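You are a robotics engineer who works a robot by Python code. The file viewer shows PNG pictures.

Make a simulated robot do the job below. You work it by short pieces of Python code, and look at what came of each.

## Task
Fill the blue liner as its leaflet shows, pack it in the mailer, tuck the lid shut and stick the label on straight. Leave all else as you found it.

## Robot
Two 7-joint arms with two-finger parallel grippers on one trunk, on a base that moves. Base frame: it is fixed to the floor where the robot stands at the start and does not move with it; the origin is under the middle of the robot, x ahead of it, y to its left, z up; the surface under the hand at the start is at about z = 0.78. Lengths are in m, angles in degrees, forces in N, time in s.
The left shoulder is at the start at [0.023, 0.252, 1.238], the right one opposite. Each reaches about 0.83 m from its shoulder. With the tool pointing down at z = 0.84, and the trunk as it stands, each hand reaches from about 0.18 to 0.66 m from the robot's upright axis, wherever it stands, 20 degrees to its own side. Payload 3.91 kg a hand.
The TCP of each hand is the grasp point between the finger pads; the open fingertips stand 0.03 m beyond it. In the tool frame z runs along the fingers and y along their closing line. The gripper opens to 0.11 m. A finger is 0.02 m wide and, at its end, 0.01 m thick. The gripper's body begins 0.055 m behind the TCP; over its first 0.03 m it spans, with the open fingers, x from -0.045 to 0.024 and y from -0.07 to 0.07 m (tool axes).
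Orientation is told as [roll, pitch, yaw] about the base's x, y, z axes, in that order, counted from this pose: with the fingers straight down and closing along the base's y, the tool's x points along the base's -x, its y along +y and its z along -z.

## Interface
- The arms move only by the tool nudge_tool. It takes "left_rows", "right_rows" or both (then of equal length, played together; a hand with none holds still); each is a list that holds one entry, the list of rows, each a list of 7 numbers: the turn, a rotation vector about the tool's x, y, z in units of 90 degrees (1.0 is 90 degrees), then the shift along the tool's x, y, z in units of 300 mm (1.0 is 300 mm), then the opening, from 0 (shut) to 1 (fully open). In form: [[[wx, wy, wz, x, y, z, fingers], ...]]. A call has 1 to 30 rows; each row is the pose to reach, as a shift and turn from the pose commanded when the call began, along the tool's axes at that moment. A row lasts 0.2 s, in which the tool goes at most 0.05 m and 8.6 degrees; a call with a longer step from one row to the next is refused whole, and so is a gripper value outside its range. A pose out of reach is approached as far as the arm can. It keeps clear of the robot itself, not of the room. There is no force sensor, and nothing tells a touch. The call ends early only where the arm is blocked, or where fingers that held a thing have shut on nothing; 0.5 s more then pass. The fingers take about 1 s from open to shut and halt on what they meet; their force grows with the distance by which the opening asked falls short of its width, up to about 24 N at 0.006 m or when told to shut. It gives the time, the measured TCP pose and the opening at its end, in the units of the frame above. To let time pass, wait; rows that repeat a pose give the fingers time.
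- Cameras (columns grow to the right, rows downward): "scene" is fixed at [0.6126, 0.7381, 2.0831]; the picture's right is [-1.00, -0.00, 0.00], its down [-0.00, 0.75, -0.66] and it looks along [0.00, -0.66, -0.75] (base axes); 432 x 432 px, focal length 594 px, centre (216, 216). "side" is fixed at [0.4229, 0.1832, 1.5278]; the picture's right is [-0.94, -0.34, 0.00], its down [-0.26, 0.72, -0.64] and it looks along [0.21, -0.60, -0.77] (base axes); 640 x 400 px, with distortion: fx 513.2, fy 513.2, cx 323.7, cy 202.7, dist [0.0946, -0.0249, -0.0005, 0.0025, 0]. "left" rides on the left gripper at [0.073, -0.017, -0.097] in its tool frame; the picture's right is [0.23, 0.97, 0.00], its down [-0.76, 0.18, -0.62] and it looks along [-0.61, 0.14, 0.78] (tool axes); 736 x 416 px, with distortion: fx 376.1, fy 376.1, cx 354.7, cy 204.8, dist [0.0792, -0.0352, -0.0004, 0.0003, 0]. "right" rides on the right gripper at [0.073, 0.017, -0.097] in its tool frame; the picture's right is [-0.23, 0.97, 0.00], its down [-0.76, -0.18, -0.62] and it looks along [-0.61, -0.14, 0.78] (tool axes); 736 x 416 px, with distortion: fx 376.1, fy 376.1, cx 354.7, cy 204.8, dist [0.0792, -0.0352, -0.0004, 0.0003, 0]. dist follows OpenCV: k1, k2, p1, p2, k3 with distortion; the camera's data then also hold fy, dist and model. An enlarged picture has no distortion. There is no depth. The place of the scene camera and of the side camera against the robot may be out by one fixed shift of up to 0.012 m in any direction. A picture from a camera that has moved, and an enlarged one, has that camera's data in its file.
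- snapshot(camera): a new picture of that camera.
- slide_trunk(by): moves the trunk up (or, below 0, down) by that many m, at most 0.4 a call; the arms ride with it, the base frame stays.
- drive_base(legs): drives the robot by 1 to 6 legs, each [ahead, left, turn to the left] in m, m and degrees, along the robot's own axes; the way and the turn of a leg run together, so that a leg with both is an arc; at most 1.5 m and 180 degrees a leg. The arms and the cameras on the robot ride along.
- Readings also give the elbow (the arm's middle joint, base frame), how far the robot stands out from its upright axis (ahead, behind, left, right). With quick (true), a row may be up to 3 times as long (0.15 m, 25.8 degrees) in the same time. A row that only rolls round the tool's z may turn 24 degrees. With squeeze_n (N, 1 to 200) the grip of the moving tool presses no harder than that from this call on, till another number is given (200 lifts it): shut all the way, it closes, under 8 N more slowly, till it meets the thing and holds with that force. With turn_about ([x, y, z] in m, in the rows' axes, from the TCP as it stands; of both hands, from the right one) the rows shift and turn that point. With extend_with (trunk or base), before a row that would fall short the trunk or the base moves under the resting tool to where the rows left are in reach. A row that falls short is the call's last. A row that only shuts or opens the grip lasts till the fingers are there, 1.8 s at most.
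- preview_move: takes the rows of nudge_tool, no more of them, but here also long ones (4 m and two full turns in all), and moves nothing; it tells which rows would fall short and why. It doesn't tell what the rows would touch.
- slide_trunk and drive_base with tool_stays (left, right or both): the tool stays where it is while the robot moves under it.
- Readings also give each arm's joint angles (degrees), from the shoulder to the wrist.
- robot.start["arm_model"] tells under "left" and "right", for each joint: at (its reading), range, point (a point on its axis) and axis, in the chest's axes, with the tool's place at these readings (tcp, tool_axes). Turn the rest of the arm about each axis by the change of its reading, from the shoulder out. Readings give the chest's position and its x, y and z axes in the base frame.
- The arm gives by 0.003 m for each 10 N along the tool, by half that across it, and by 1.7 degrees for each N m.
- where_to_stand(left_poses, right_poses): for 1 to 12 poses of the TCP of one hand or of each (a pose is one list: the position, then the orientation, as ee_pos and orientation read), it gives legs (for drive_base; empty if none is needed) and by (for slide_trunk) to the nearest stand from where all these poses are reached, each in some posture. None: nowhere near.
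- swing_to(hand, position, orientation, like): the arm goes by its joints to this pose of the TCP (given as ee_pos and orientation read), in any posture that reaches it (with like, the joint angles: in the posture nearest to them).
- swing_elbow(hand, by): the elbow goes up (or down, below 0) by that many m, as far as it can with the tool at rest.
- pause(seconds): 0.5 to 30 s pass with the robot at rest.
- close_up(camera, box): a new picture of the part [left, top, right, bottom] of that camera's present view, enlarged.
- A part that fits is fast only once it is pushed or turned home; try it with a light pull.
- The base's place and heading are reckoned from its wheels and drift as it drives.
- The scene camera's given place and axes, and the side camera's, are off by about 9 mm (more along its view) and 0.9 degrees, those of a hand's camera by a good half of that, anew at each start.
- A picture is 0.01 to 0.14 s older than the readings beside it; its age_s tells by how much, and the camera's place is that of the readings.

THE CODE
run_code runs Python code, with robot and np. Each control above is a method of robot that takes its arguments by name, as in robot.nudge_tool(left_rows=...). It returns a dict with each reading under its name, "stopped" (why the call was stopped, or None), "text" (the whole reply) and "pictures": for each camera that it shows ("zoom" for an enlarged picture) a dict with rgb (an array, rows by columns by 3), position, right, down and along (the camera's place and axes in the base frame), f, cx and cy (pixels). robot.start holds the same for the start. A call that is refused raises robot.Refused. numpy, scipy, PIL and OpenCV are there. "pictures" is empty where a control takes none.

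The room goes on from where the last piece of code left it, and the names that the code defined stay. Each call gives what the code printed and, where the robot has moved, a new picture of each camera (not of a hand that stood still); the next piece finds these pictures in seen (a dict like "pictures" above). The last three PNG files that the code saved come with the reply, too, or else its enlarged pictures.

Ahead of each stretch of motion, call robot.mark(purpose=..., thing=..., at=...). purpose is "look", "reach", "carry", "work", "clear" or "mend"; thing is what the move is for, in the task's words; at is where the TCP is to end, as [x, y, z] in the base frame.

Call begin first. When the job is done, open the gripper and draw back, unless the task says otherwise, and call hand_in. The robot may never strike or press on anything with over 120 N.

Request:
begin()

```text
The code runs in /workdir/runs/start0.
t: 0.0
left_ee_pos: [0.4973, 0.0372, 0.9919]
left_orientation: [0.0, 0.1, 0.1]
left_grip_width: 0.11
left_joint angles: [95.3, 14.7, -88.9, 81.5, 83.0, -88.1, 67.0]
left_elbow: [0.3499, 0.308, 1.1968]
right_ee_pos: [0.3286, -0.3761, 1.0135]
right_orientation: [0.0, 0.0, 0.0]
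right_grip_width: 0.1102
right_joint angles: [-14.2, 130.9, 0.0, 128.9, -76.0, 43.9, -136.9]
right_elbow: [0.1495, -0.5059, 1.4192]
trunk travel left (down, up): [-0.491, 0.023]
robot x, y, heading: [0.0035, 0.0025, 0.2]
stands out: [0.546, 0.28, 0.371, 0.584]
chest position: [0.0033, 0.0, 1.2421]
chest axes: [[0.9751, 0.0, -0.2215], [0.0, 1.0, 0.0], [0.2215, 0.0, 0.9751]]
at 0 s; pictures: scene, right, left, side
```

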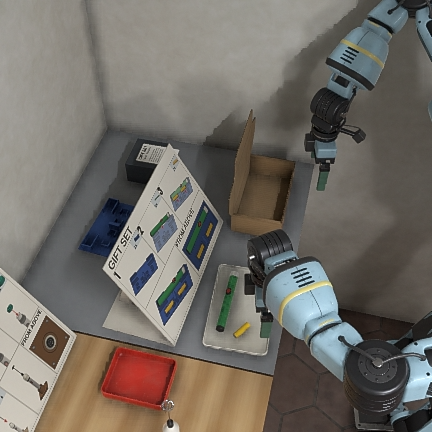

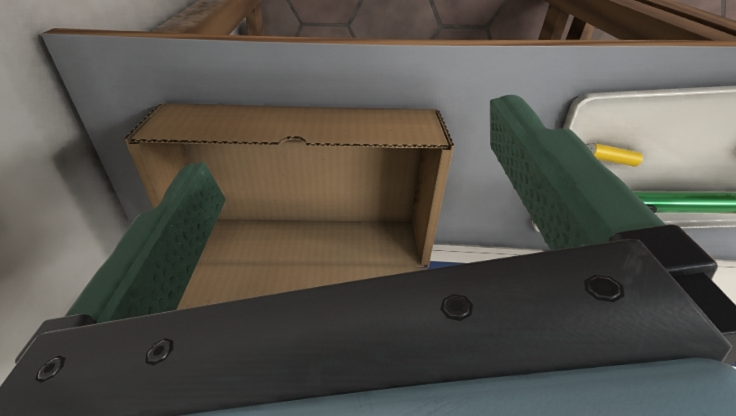

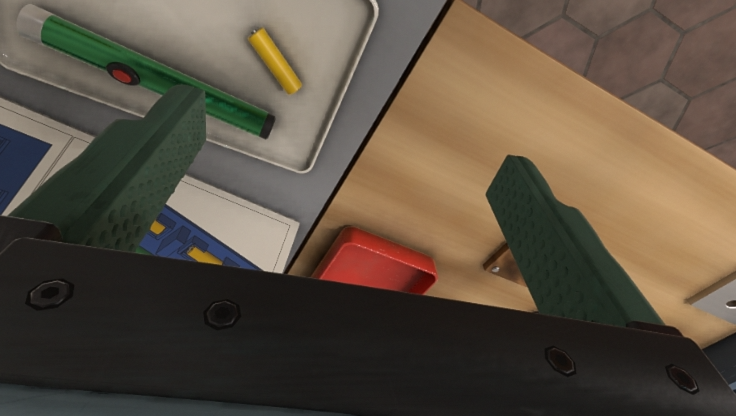

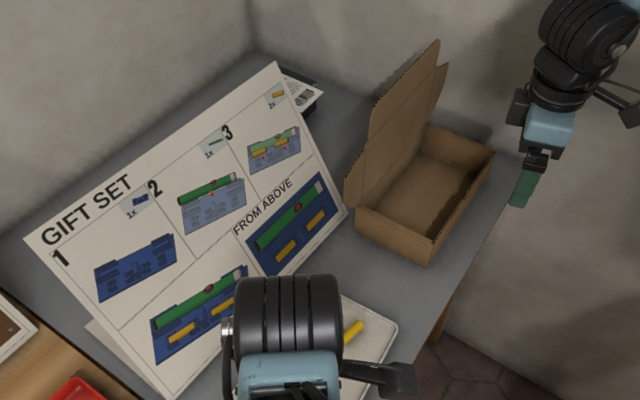

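```python
import os
print(robot.start.keys())
print(robot.start['arm_model'])
from PIL import Image
def zoom(cam, box, name=None):
    r=robot.close_up(camera=cam, box=box)
    p=r['pictures']['zoom']
    if name: Image.fromarray(p['rgb']).save(name)
    return p
p=zoom('side',[20,50,360,400],'a.png')
print({k:v for k,v in p.items() if k!='rgb'}, p['rgb'].shape)
p=zoom('scene',[60,110,240,290],'b.png')
p=zoom('scene',[170,230,310,370],'c.png')
```

```text
dict_keys(['stopped', 'text', 't', 'left_ee_pos', 'left_orientation', 'left_grip_width', 'left_joint angles', 'left_elbow', 'right_ee_pos', 'right_orientation', 'right_grip_width', 'right_joint angles', 'right_elbow', 'trunk travel left (down, up)', 'robot x, y, heading', 'stands out', 'chest position', 'chest axes', 'pictures', 'arm_model'])
{'left': {'at': [95.35, 14.67, -88.95, 81.52, 82.98, -88.12, 66.98], 'range': [[-66.0, 170.0], [-23.0, 147.0], [-147.0, 147.0], [2.0, 144.0], [-164.0, 164.0], [-115.0, 115.0], [-172.0, 172.0]], 'point': [[0.02, 0.182, 0.0], [0.02, 0.252, 0.0], [0.1162, 0.2773, 0.009], [0.3481, 0.3073, 0.0312], [0.4138, 0.2287, 0.0391], [0.4953, 0.0366, 0.0506], [0.5074, 0.0366, -0.0031]], 'axis': [[0.0, -1.0, 0.0], [-0.0932, 0.0, 0.9957], [-0.9632, -0.2532, -0.0901], [0.0978, -0.0178, -0.995], [-0.3897, 0.9193, -0.0547], [-0.8969, -0.3923, -0.2039], [-0.2216, -0.0002, 0.9751]], 'slides': [False, False, False, False, False, False, False], 'tcp': [0.5373, 0.0367, -0.1347], 'tool_axes': [[-0.9751, -0.0014, -0.2216], [-0.0014, 1.0, -0.0001], [0.2216, 0.0002, -0.9751]]}, 'right': {'at': [-14.24, 130.87, 0.0, 128.9, -76.02, 43.93, -136.85], 'range': [[-66.0, 170.0], [-23.0, 147.0], [-147.0, 147.0], [2.0, 144.0], [-164.0, 164.0], [-115.0, 115.0], [-172.0, 172.0]], 'point': [[0.02, -0.182, 0.0], [0.02, -0.252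, 0.0], [0.0361, -0.3275, 0.0633], [0.1026, -0.5037, 0.2037], [0.1889, -0.4746, 0.1559], [0.3253, -0.3754, 0.0327], [0.3376, -0.3754, -0.0209]], 'axis': [[0.0, -1.0, 0.0], [-0.9693, 0.0, 0.2459], [0.1609, -0.7562, 0.6343], [0.1859, 0.6543, 0.733], [0.6533, 0.4749, -0.5897], [-0.6672, 0.7292, -0.152], [0.2223, 0.0002, -0.975]], 'slides': [False, False, False, False, False, False, False], 'tcp': [0.3676, -0.3754, -0.1525], 'tool_axes': [[-0.975, -0.0006, -0.2223], [-0.0006, 1.0, 0.0], [0.2223, 0.0002, -0.975]]}}
{'position': array([0.4229, 0.1832, 1.5278]), 'right': array([-0.942 , -0.3357,  0.    ]), 'down': array([-0.2581,  0.7242, -0.6395]), 'along': array([ 0.2147, -0.6024, -0.7688]), 'f': 588.6, 'cx': 371.1, 'cy': 173.4, 'age_s': 0.104} (397, 640, 3)
at 0 s; pictures: a.png, b.png, c.png
```

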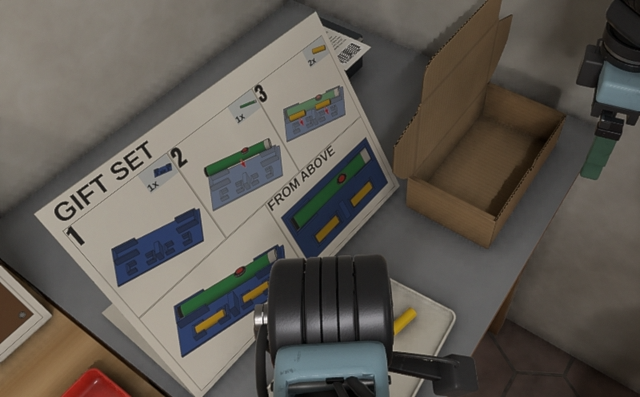

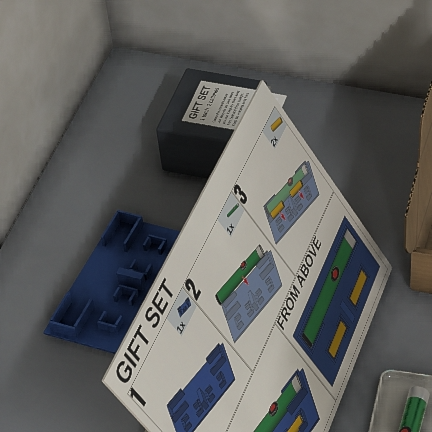

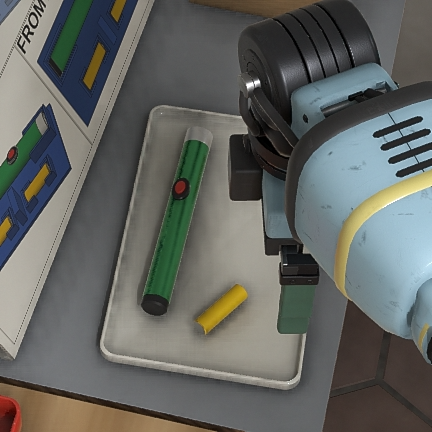

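```python
def zs(cam, box, name, s=2):
    p=zoom(cam,box)
    im=Image.fromarray(p['rgb'])
    im=im.resize((im.width*s,im.height*s),Image.LANCZOS)
    im.save(name)
    return p
p=zs('side',[215,160,365,290],'a.png')
p=zs('side',[160,70,320,240],'b.png')
p=zs('scene',[70,190,145,265],'c.png')
```

```text
at 0 s; pictures: a.png, b.png, c.png
```

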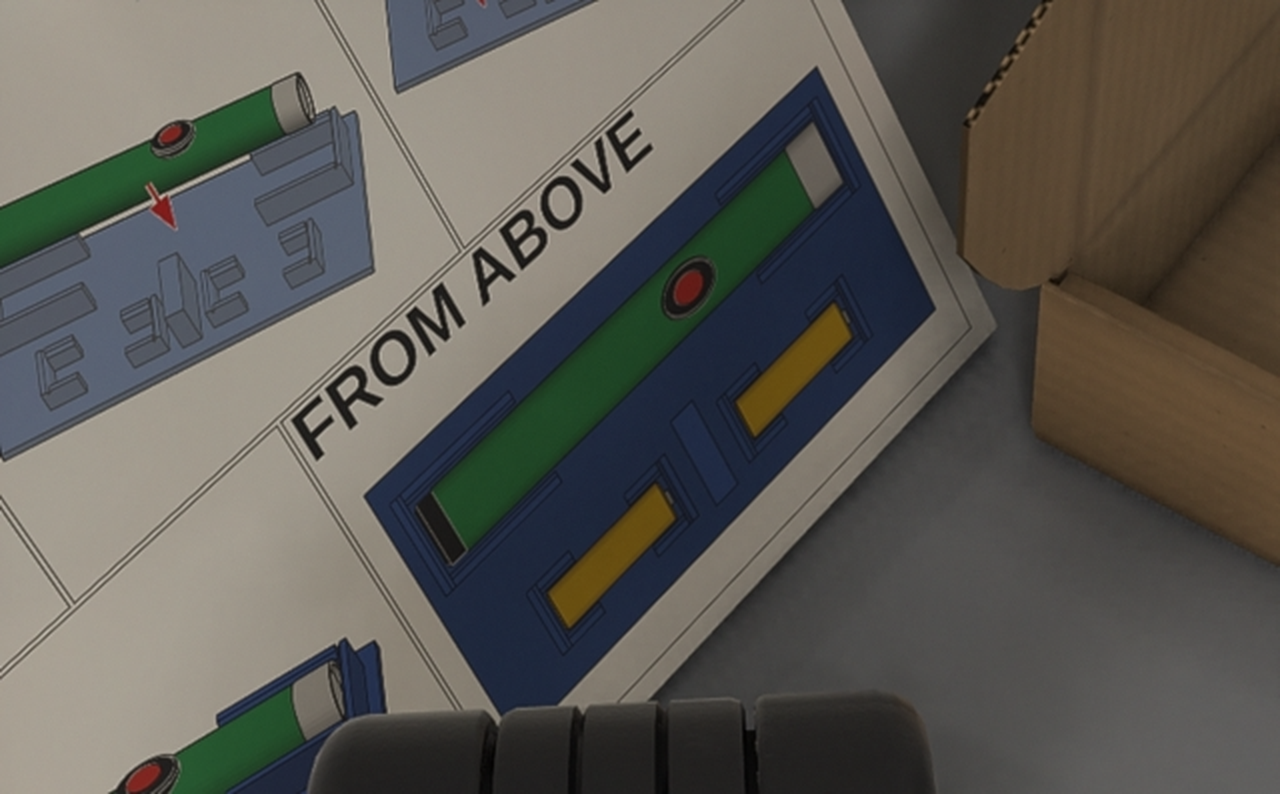

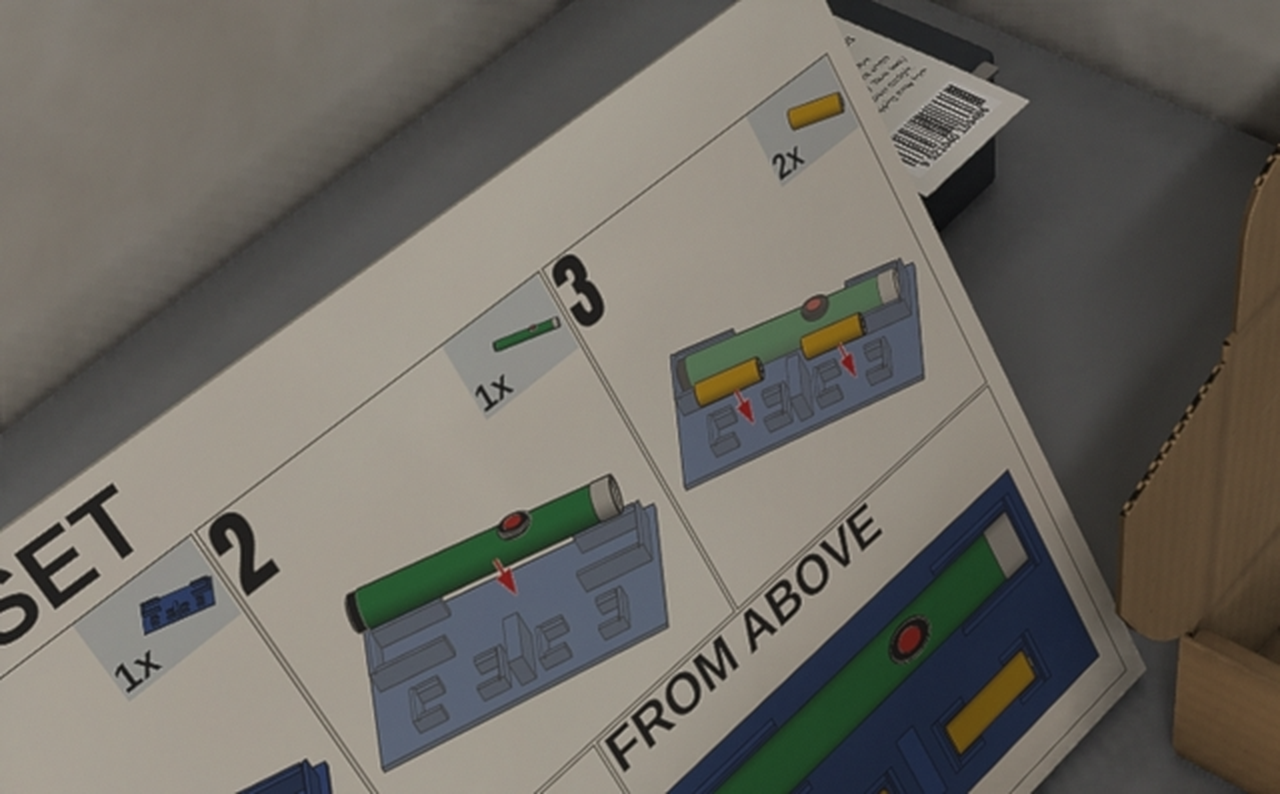

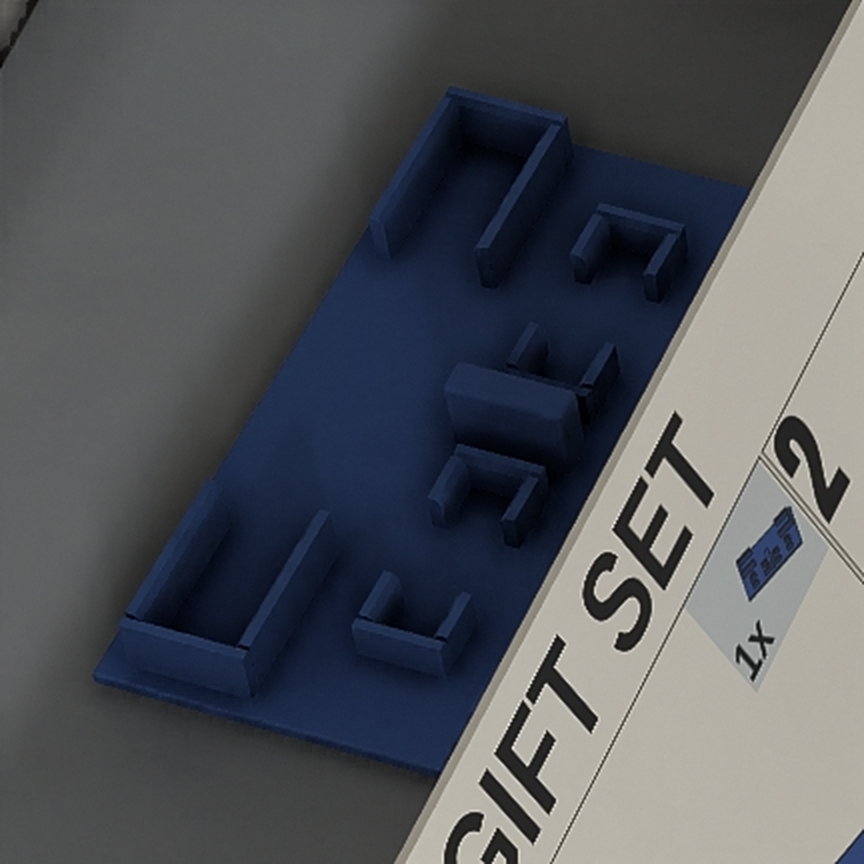

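```python
import cv2
from scipy.spatial.transform import Rotation as Rot
S=robot.start['pictures']
for k,p in S.items(): print(k,{a:b for a,b in p.items() if a!='rgb'},p['rgb'].shape)
def ray(p,u,v):
    fx=p['f']; fy=p.get('fy',fx)
    if p.get('dist') is not None:
        K=np.array([[fx,0,p['cx']],[0,fy,p['cy']],[0,0,1.]])
        x,y=cv2.undistortPointsIter(np.array([[[u,v]]],float),K,np.array(p['dist'],float),None,None,(3,50,1e-9))[0,0]
    else:
        x,y=(u-p['cx'])/fx,(v-p['cy'])/fy
    d=x*np.array(p['right'])+y*np.array(p['down'])+np.array(p['along'])
    return np.array(p['position'],float),d/np.linalg.norm(d)
def onz(p,u,v,z):
    o,d=ray(p,u,v); return o+d*(z-o[2])/d[2]
def proj(p,X):
    X=np.atleast_2d(X)-np.array(p['position'])
    c=np.stack([X@p['right'],X@p['down'],X@p['along']],1)
    x=c[:,0]/c[:,2];y=c[:,1]/c[:,2]
    if p.get('dist') is not None:
        k1,k2,p1,p2,k3=p['dist'];r2=x*x+y*y;m=1+k1*r2+k2*r2**2+k3*r2**3
        x,y=x*m+2*p1*x*y+p2*(r2+2*x*x), y*m+p1*(r2+2*y*y)+2*p2*x*y
    return np.stack([x*p['f']+p['cx'],y*p.get('fy',p['f'])+p['cy']],1)
def tri(*obs):
    A=np.zeros((3,3));b=np.zeros(3);R=[]
    for p,u,v in obs:
        o,d=ray(p,u,v);M=np.eye(3)-np.outer(d,d);A+=M;b+=M@o;R.append((o,M))
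    X=np.linalg.solve(A,b)
    return X,[float(np.linalg.norm(M@(X-o))) for o,M in R]
np.set_printoptions(precision=4,suppress=True)
def zs(cam, box, name, s=2):
    p=dict(zoom(cam,box))
    im=Image.fromarray(p['rgb'])
    im=im.resize((im.width*s,im.height*s),Image.LANCZOS)
    im.save(name)
    p['rgb']=np.array(im);p['f']=p['f']*s;p['cx']=p['cx']*s;p['cy']=p['cy']*s
    if 'fy' in p: p['fy']*=s
    return p
pa=zs('side',[320,30,520,280],'a.png')
pb=zs('scene',[195,105,325,240],'b.png')
pc=zs('scene',[0,100,330,432],'c.png',3)
```

```text
scene {'position': array([0.6126, 0.7381, 2.0831]), 'right': array([-1.    , -0.0044,  0.    ]), 'down': array([-0.0033,  0.7473, -0.6645]), 'along': array([ 0.0029, -0.6644, -0.7473]), 'f': 593.5, 'cx': 216.0, 'cy': 216.0, 'age_s': 0.082} (432, 432, 3)
right {'position': array([ 0.2557, -0.3587,  1.1107]), 'right': array([ 0.2264,  0.974 , -0.    ]), 'down': array([ 0.7613, -0.1771,  0.6238]), 'along': array([ 0.6075, -0.1412, -0.7816]), 'f': 376.1, 'cx': 354.7, 'cy': 204.8, 'fy': 376.1, 'dist': array([ 0.0792, -0.0352, -0.0004,  0.0003,  0.    ]), 'model': 'radial', 'age_s': 0.107} (416, 736, 3)
left {'position': array([0.4224, 0.0208, 1.0888]), 'right': array([-2.276e-01,  9.737e-01, -6.000e-04]), 'down': array([0.7615, 0.1783, 0.6232]), 'along': array([ 0.6069,  0.1414, -0.7821]), 'f': 376.1, 'cx': 354.7, 'cy': 204.8, 'fy': 376.1, 'dist': array([ 0.0792, -0.0352, -0.0004,  0.0003,  0.    ]), 'model': 'radial', 'age_s': 0.084} (416, 736, 3)
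side {'position': array([0.4229, 0.1832, 1.5278]), 'right': array([-0.942 , -0.3357,  0.    ]), 'down': array([-0.2581,  0.7242, -0.6395]), 'along': array([ 0.2147, -0.6024, -0.7688]), 'f': 513.2, 'cx': 323.7, 'cy': 202.7, 'fy': 513.2, 'dist': array([ 0.0946, -0.0249, -0.0005,  0.0025,  0.    ]), 'model': 'radial', 'age_s': 0.104} (400, 640, 3)
at 0 s; pictures: a.png, b.png, c.png
```

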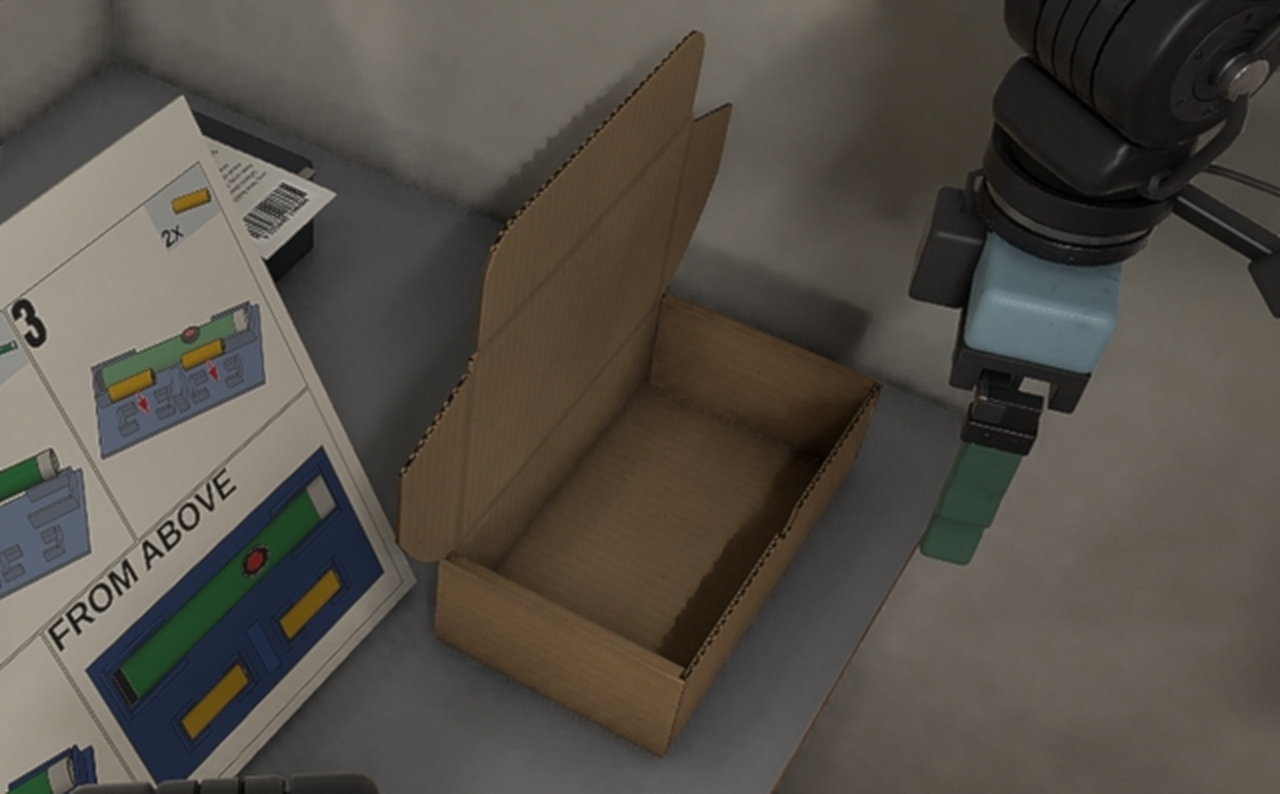

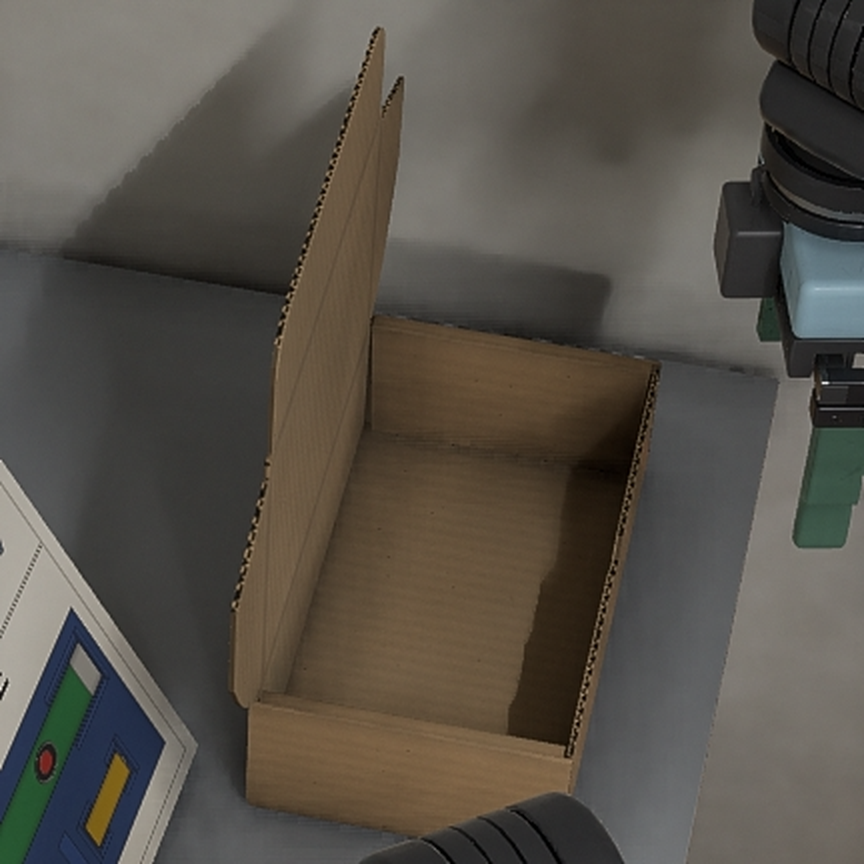

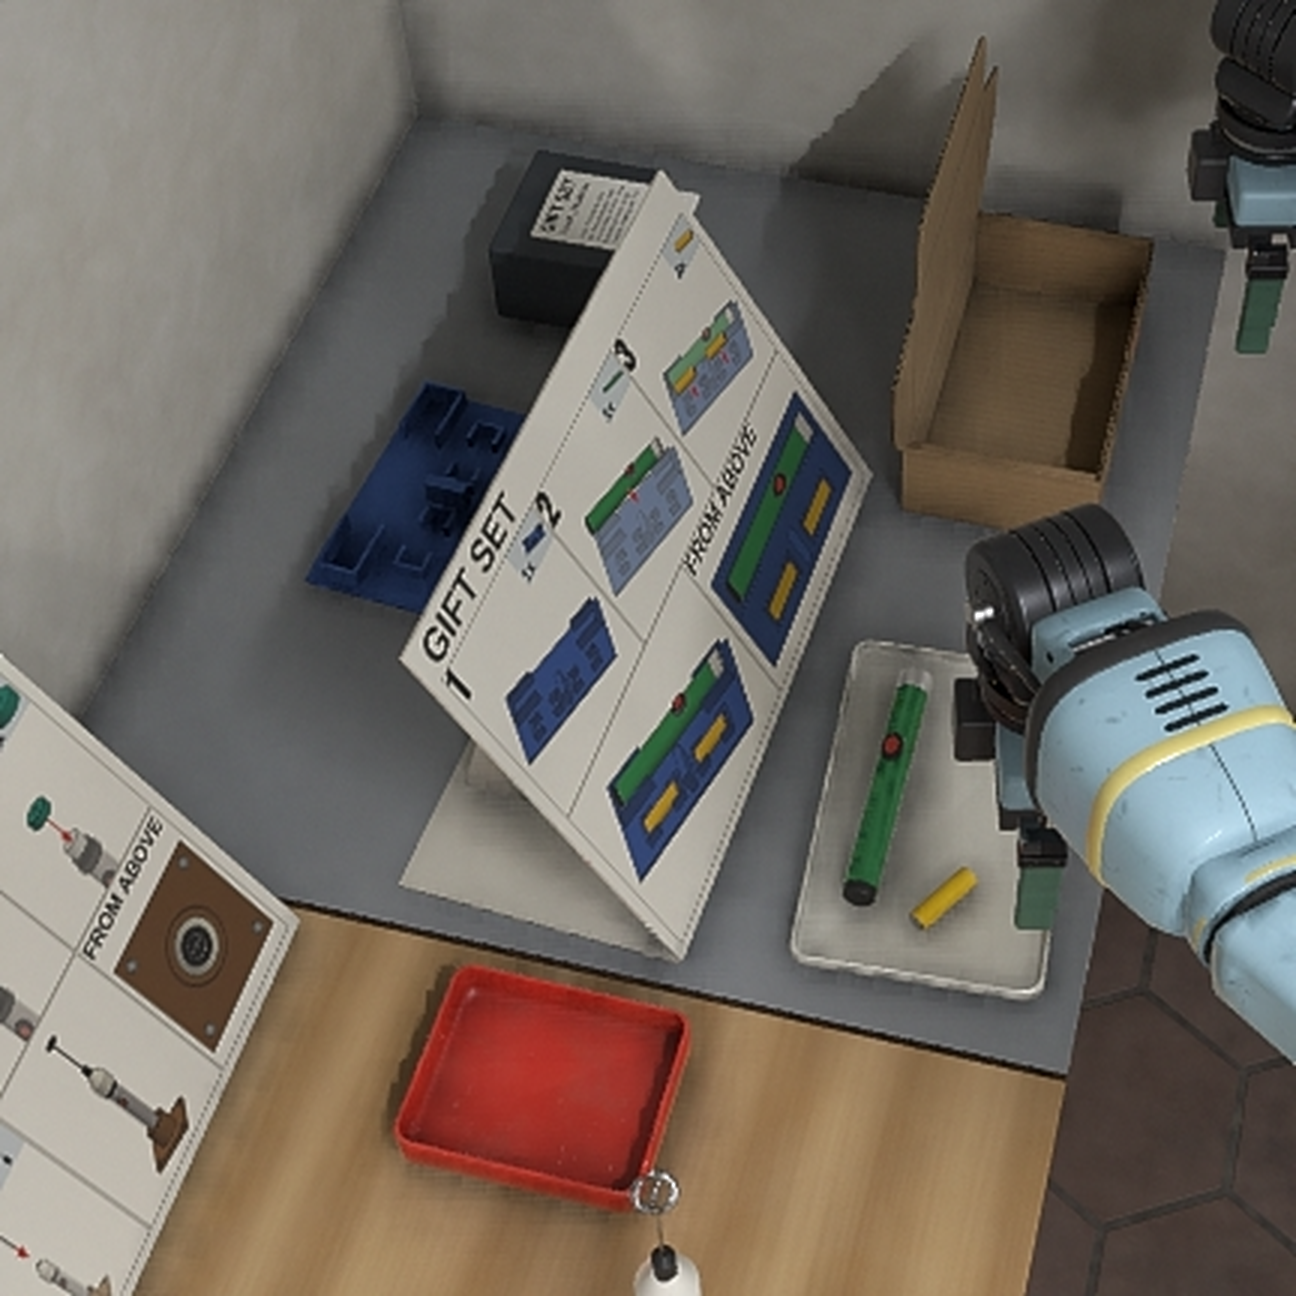

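```python
R0=S['right'];L0=S['left'];sd=S['side'];sc=S['scene']
pts={'FLtop':[(pa,684,678),(pb,571,758),(R0,453,147)],
'FLtop2':[(pa,684,678),(pb,571,758)],
'FRtop':[(pa,880,386),(pb,661,364),(R0,126,139)],
'FRtop2':[(pa,880,386),(pb,661,364)],
'FLbot':[(pa,666,756),(R0,439,110)],
'BLbot':[(pa,436,634),(pb,247,801)],
'BLtop':[(pa,441,560),(pb,250,706),(R0,428,267)],
'BRtop':[(pa,666,293),(pb,373,316)],
'tuckR':[(pa,697,31),(pb,379,28)],'tuckL':[(pa,495,247),(pb,277,342)],
'crL':[(pa,475,355),(pb,269,462)],'crR':[(pa,694,120),(pb,383,115)],
'sfL':[(pa,402,472),(pb,233,607)],'sfR':[(pa,731,104),(pb,402,77)],
'leafTR':[(pa,183,96),(pc,661,170)],'leafBR':[(pa,415,581),(pc,872,474)],'leafTL':[(sd,23,238),(pc,400,658)],
'labelFR':[(pa,337,194),(pc,700,195)],
'cellA+':[(L0,255,31),(pc,969,874)],'cellA-':[(L0,294,91),(pc,917,921)],
'button':[(L0,122,73),(pc,892,745)],'tail':[(L0,272,127),(pc,859,892)],
'leafBL':[(L0,299,223),(pc,682,961)],
'tableFR':[(R0,42,34),(pc,1225,250)],
}
for k,o in pts.items(): print(k,*[np.round(a,4) for a in tri(*o)])
for k,(u,v) in {'tabBR':(418,115),'tabFR':(1225,250),'tabFL':(1065,1073),'tabB':(85,715),'linerBL':(305,580),'linerBR':(425,395),'leaffoot':(400,884),'blockBL':(497,314),'leafBL':(682,961),'leafBR':(872,474)}.items(): print(k,onz(pc,u,v,0.78))
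```

```text
FLtop [ 0.4251 -0.3227  0.8526] [0.0064 0.0132 0.0082]
FLtop2 [ 0.4223 -0.3894  0.7746] [0.0071 0.0071]
FRtop [ 0.3639 -0.5789  0.84  ] [0.0106 0.0139 0.0082]
FRtop2 [ 0.3294 -0.8436  0.6023] [0.0006 0.0006]
FLbot [ 0.4165 -0.3179  0.7892] [0.0005 0.0005]
BLbot [ 0.5703 -0.4089  0.7221] [0.0052 0.0052]
BLtop [ 0.5641 -0.3573  0.8472] [0.0072 0.011  0.0075]
BRtop [ 0.5016 -0.7452  0.7297] [0.0016 0.0016]
tuckR [ 0.51  -0.656  0.994] [0.0065 0.0065]
tuckL [ 0.5638 -0.4443  0.991 ] [0.0025 0.0025]
crL [ 0.5664 -0.4354  0.9263] [0.0007 0.0007]
crR [ 0.5041 -0.6961  0.9089] [0.005 0.005]
sfL [ 0.5821 -0.363   0.9078] [0.002 0.002]
sfR [ 0.4896 -0.7654  0.8773] [0.0063 0.0063]
leafTR [ 0.7433 -0.4733  1.0182] [0.0028 0.0028]
leafBR [ 0.594  -0.4416  0.7248] [0.0047 0.0047]
leafTL [ 0.863  -0.033   1.0425] [0. 0.]
labelFR [ 0.7372 -0.6967  0.7924] [0.0017 0.0017]
cellA+ [ 0.5255 -0.0435  0.7824] [0.0131 0.0131]
cellA- [ 0.5614 -0.0077  0.7865] [0.0113 0.0113]
button [ 0.5809 -0.1489  0.7742] [0.0094 0.0094]
tail [ 0.5981 -0.0245  0.7886] [0.0131 0.0131]
leafBL [0.7123 0.0162 0.7768] [0.0097 0.0097]
tableFR [ 0.2952 -0.6609  0.7491] [0.0121 0.0121]
tabBR [ 0.9872 -0.8096  0.78  ]
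tabFR [ 0.3071 -0.6432  0.78  ]
tabFL [0.4807 0.0836 0.78  ]
tabB [ 1.1352 -0.1781  0.78  ]
linerBL [ 1.0034 -0.2965  0.78  ]
linerBR [ 0.9399 -0.4785  0.78  ]
leaffoot [ 0.9023 -0.0465  0.78  ]
blockBL [ 0.8936 -0.5668  0.78  ]
leafBL [0.7174 0.0084 0.78  ]
leafBR [ 0.5961 -0.3993  0.78  ]
at 0 s; pictures: none, as the robot has not moved
```

```python
p1=zs('scene',[272,272,432,432],'a.png')
p2=zs('right',[0,0,736,416],'b.png')
p3=zs('side',[380,200,640,400],'c.png')
```

```text
at 0 s; pictures: a.png, b.png, c.png
```

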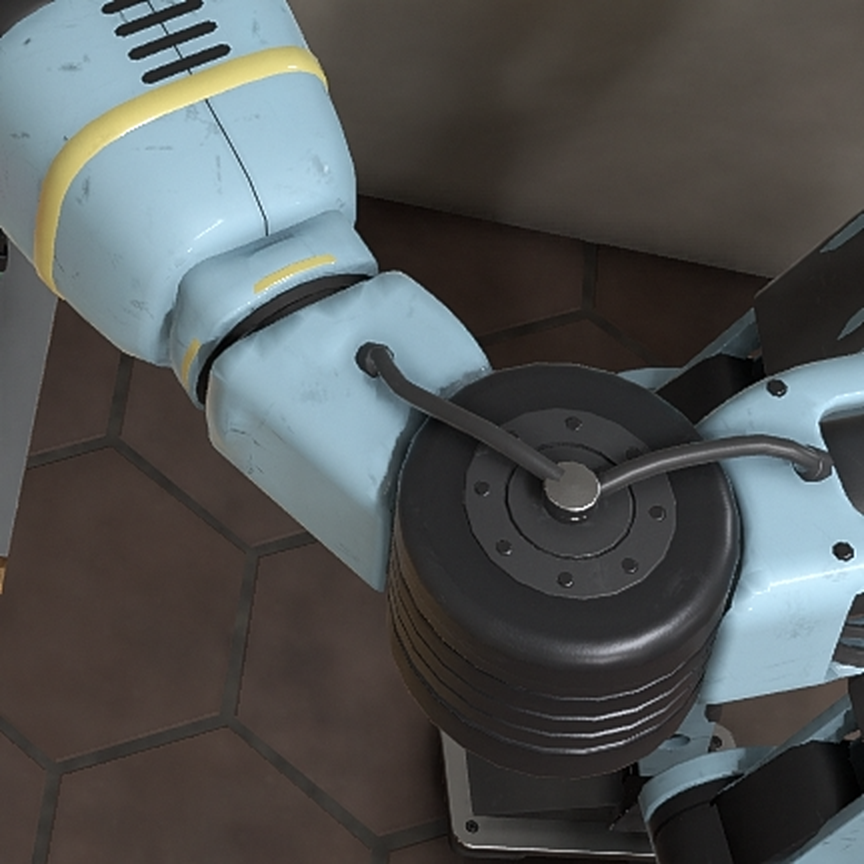

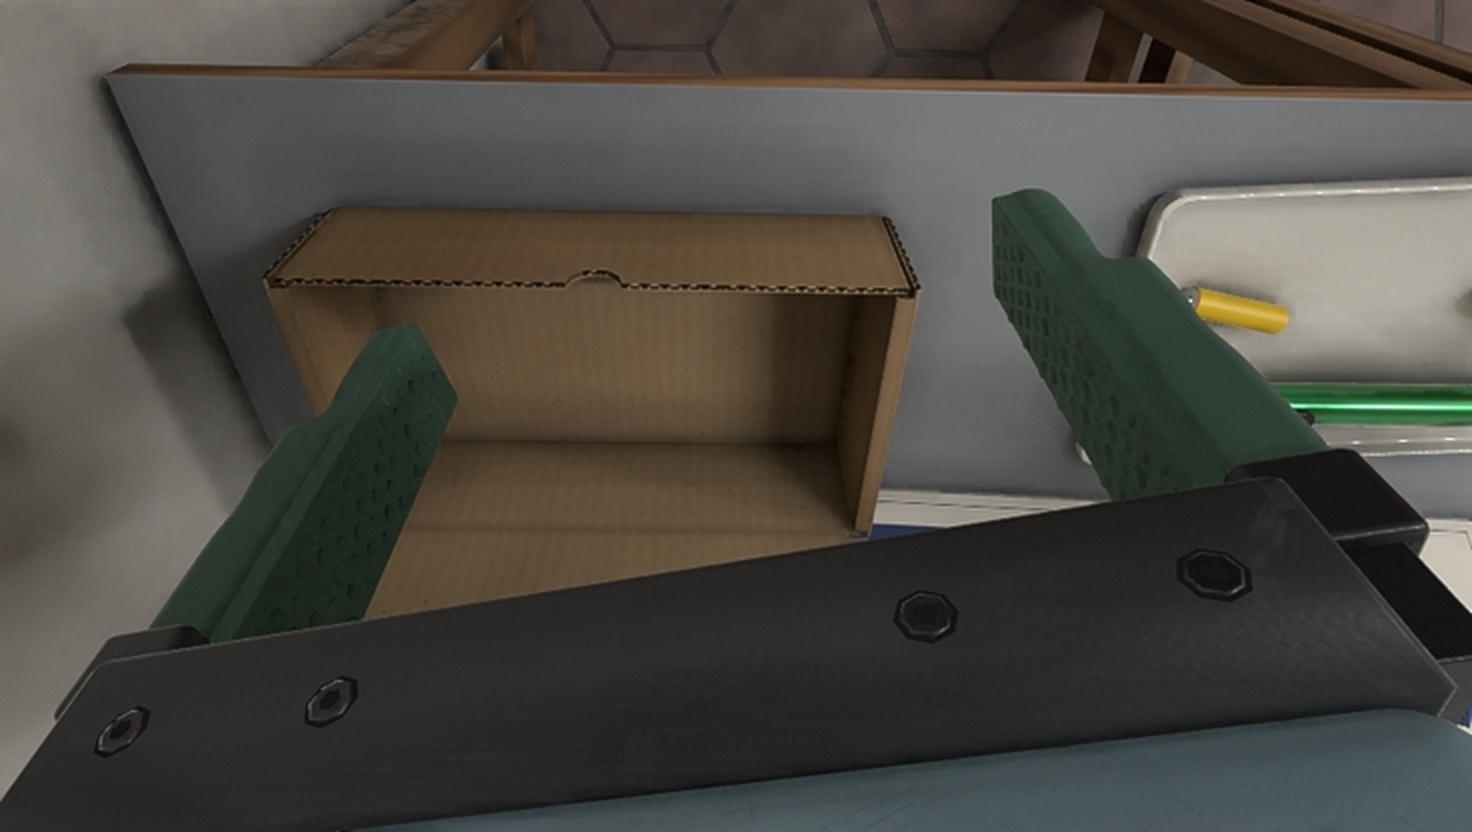

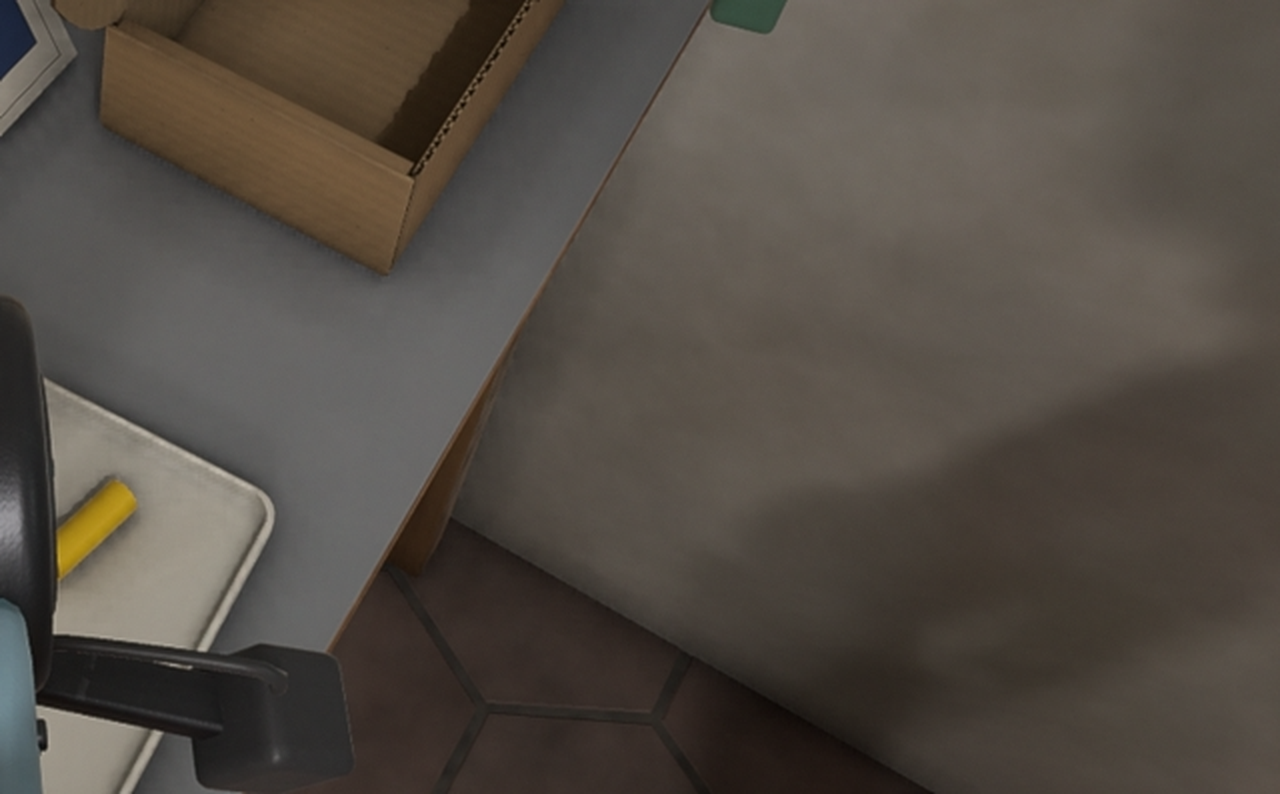

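```python
p4=zs('left',[0,0,736,416],'a.png')
p5=zs('scene',[150,240,290,380],'b.png',3)
p6=zs('side',[0,200,320,400],'c.png')
```

```text
at 0 s; pictures: a.png, b.png, c.png
```

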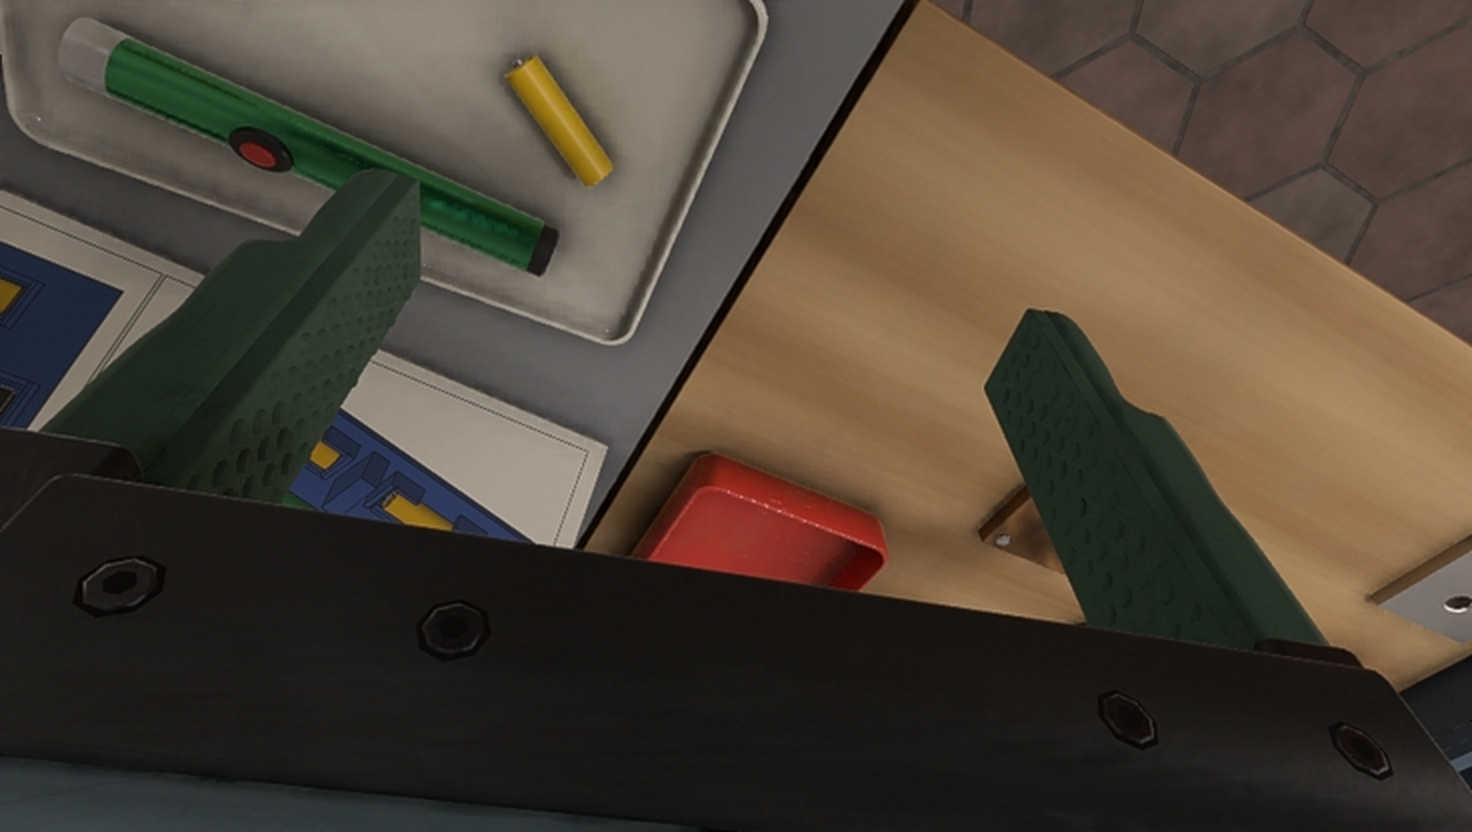

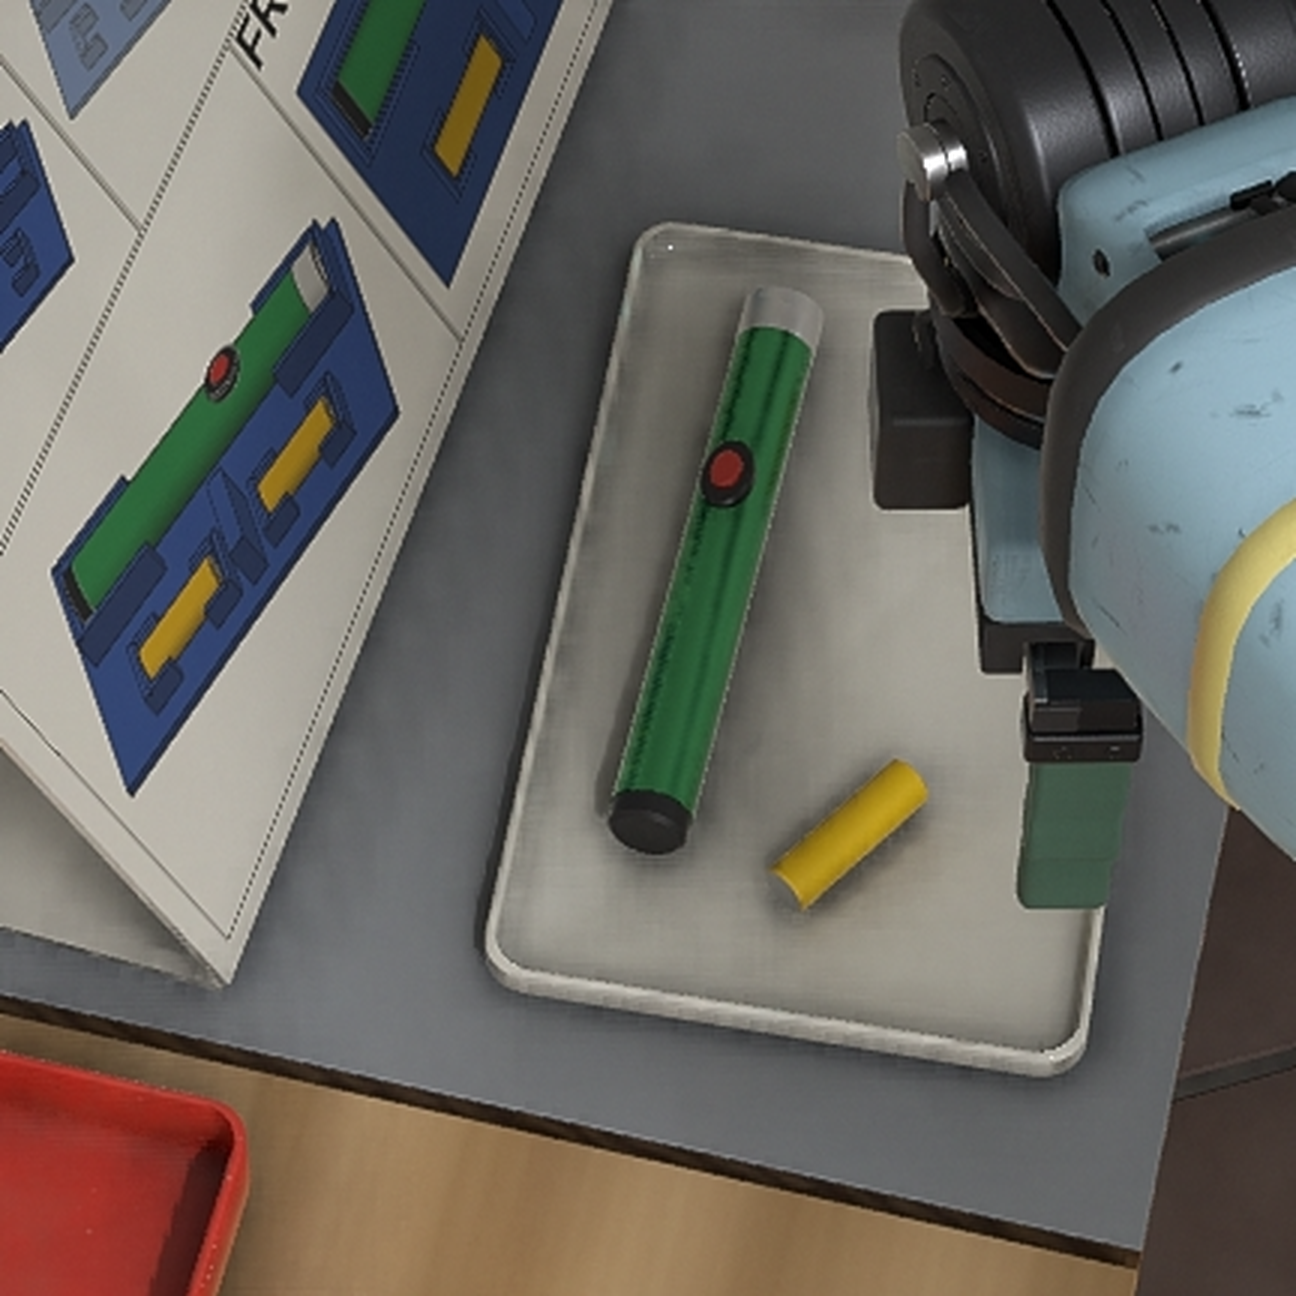

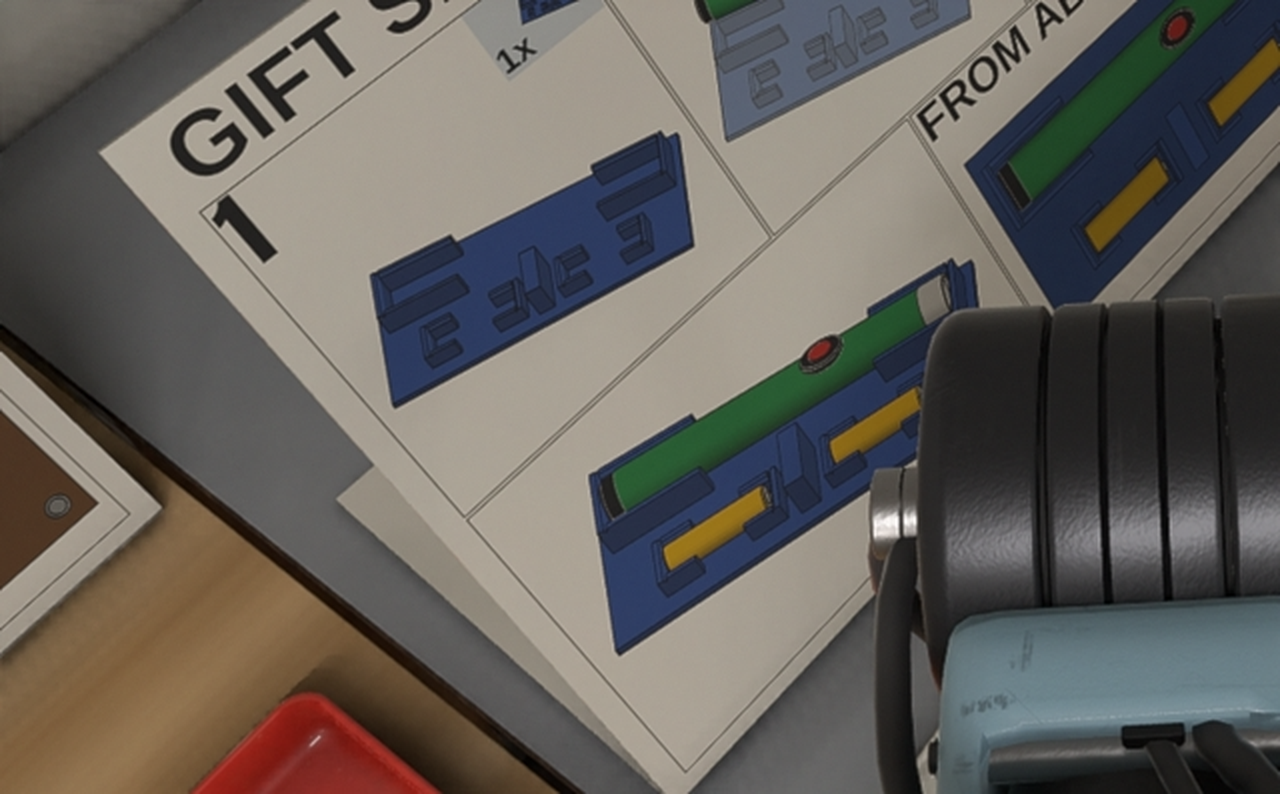

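```python
from scipy.optimize import least_squares
RD=np.diag([-1.,1,-1])
def o2R(o): return Rot.from_euler('xyz',o,degrees=True).as_matrix()@RD
def R2o(R): return Rot.from_matrix(R@RD).as_euler('xyz',degrees=True)
st=dict(robot.start)
def pose(h,s=None):
    s=s or st
    return np.array(s[h+'_ee_pos']),o2R(s[h+'_orientation'])
for h,p in (('right',p2),('left',p4)):
    P,R=pose(h)
    print(h,proj(p,[P+R@np.array([x,y,0.03]) for y in(-.055,.055) for x in(.01,-.01)]))
for nm,p in (('pa',pa),('pb',pb),('p5',p5)):
    P,R=pose('left' if nm=='p5' else 'right')
    print(nm,proj(p,[P+R@np.array([x,y,0.03]) for y in(-.055,.065) for x in(.01,-.01)]))
```

```text
right [[ 427.632   312.6309]
 [ 471.5404  393.0239]
 [1014.8557  188.2629]
 [1014.0996  287.7582]]
left [[ 418.3421  199.0177]
 [ 419.7236  296.9752]
 [1003.0477  321.4085]
 [ 960.0419  400.6981]]
pa [[989.6434 396.8178]
 [945.8467 386.6494]
 [962.2936 586.902 ]
 [914.1302 574.5115]]
pb [[861.5561 372.6124]
 [813.986  372.4678]
 [897.587  579.2548]
 [847.5171 579.0946]]
p5 [[1138.3564  518.0186]
 [1056.3251  517.9164]
 [1170.3304  955.8533]
 [1083.1072  955.7235]]
at 0 s; pictures: none, as the robot has not moved
```

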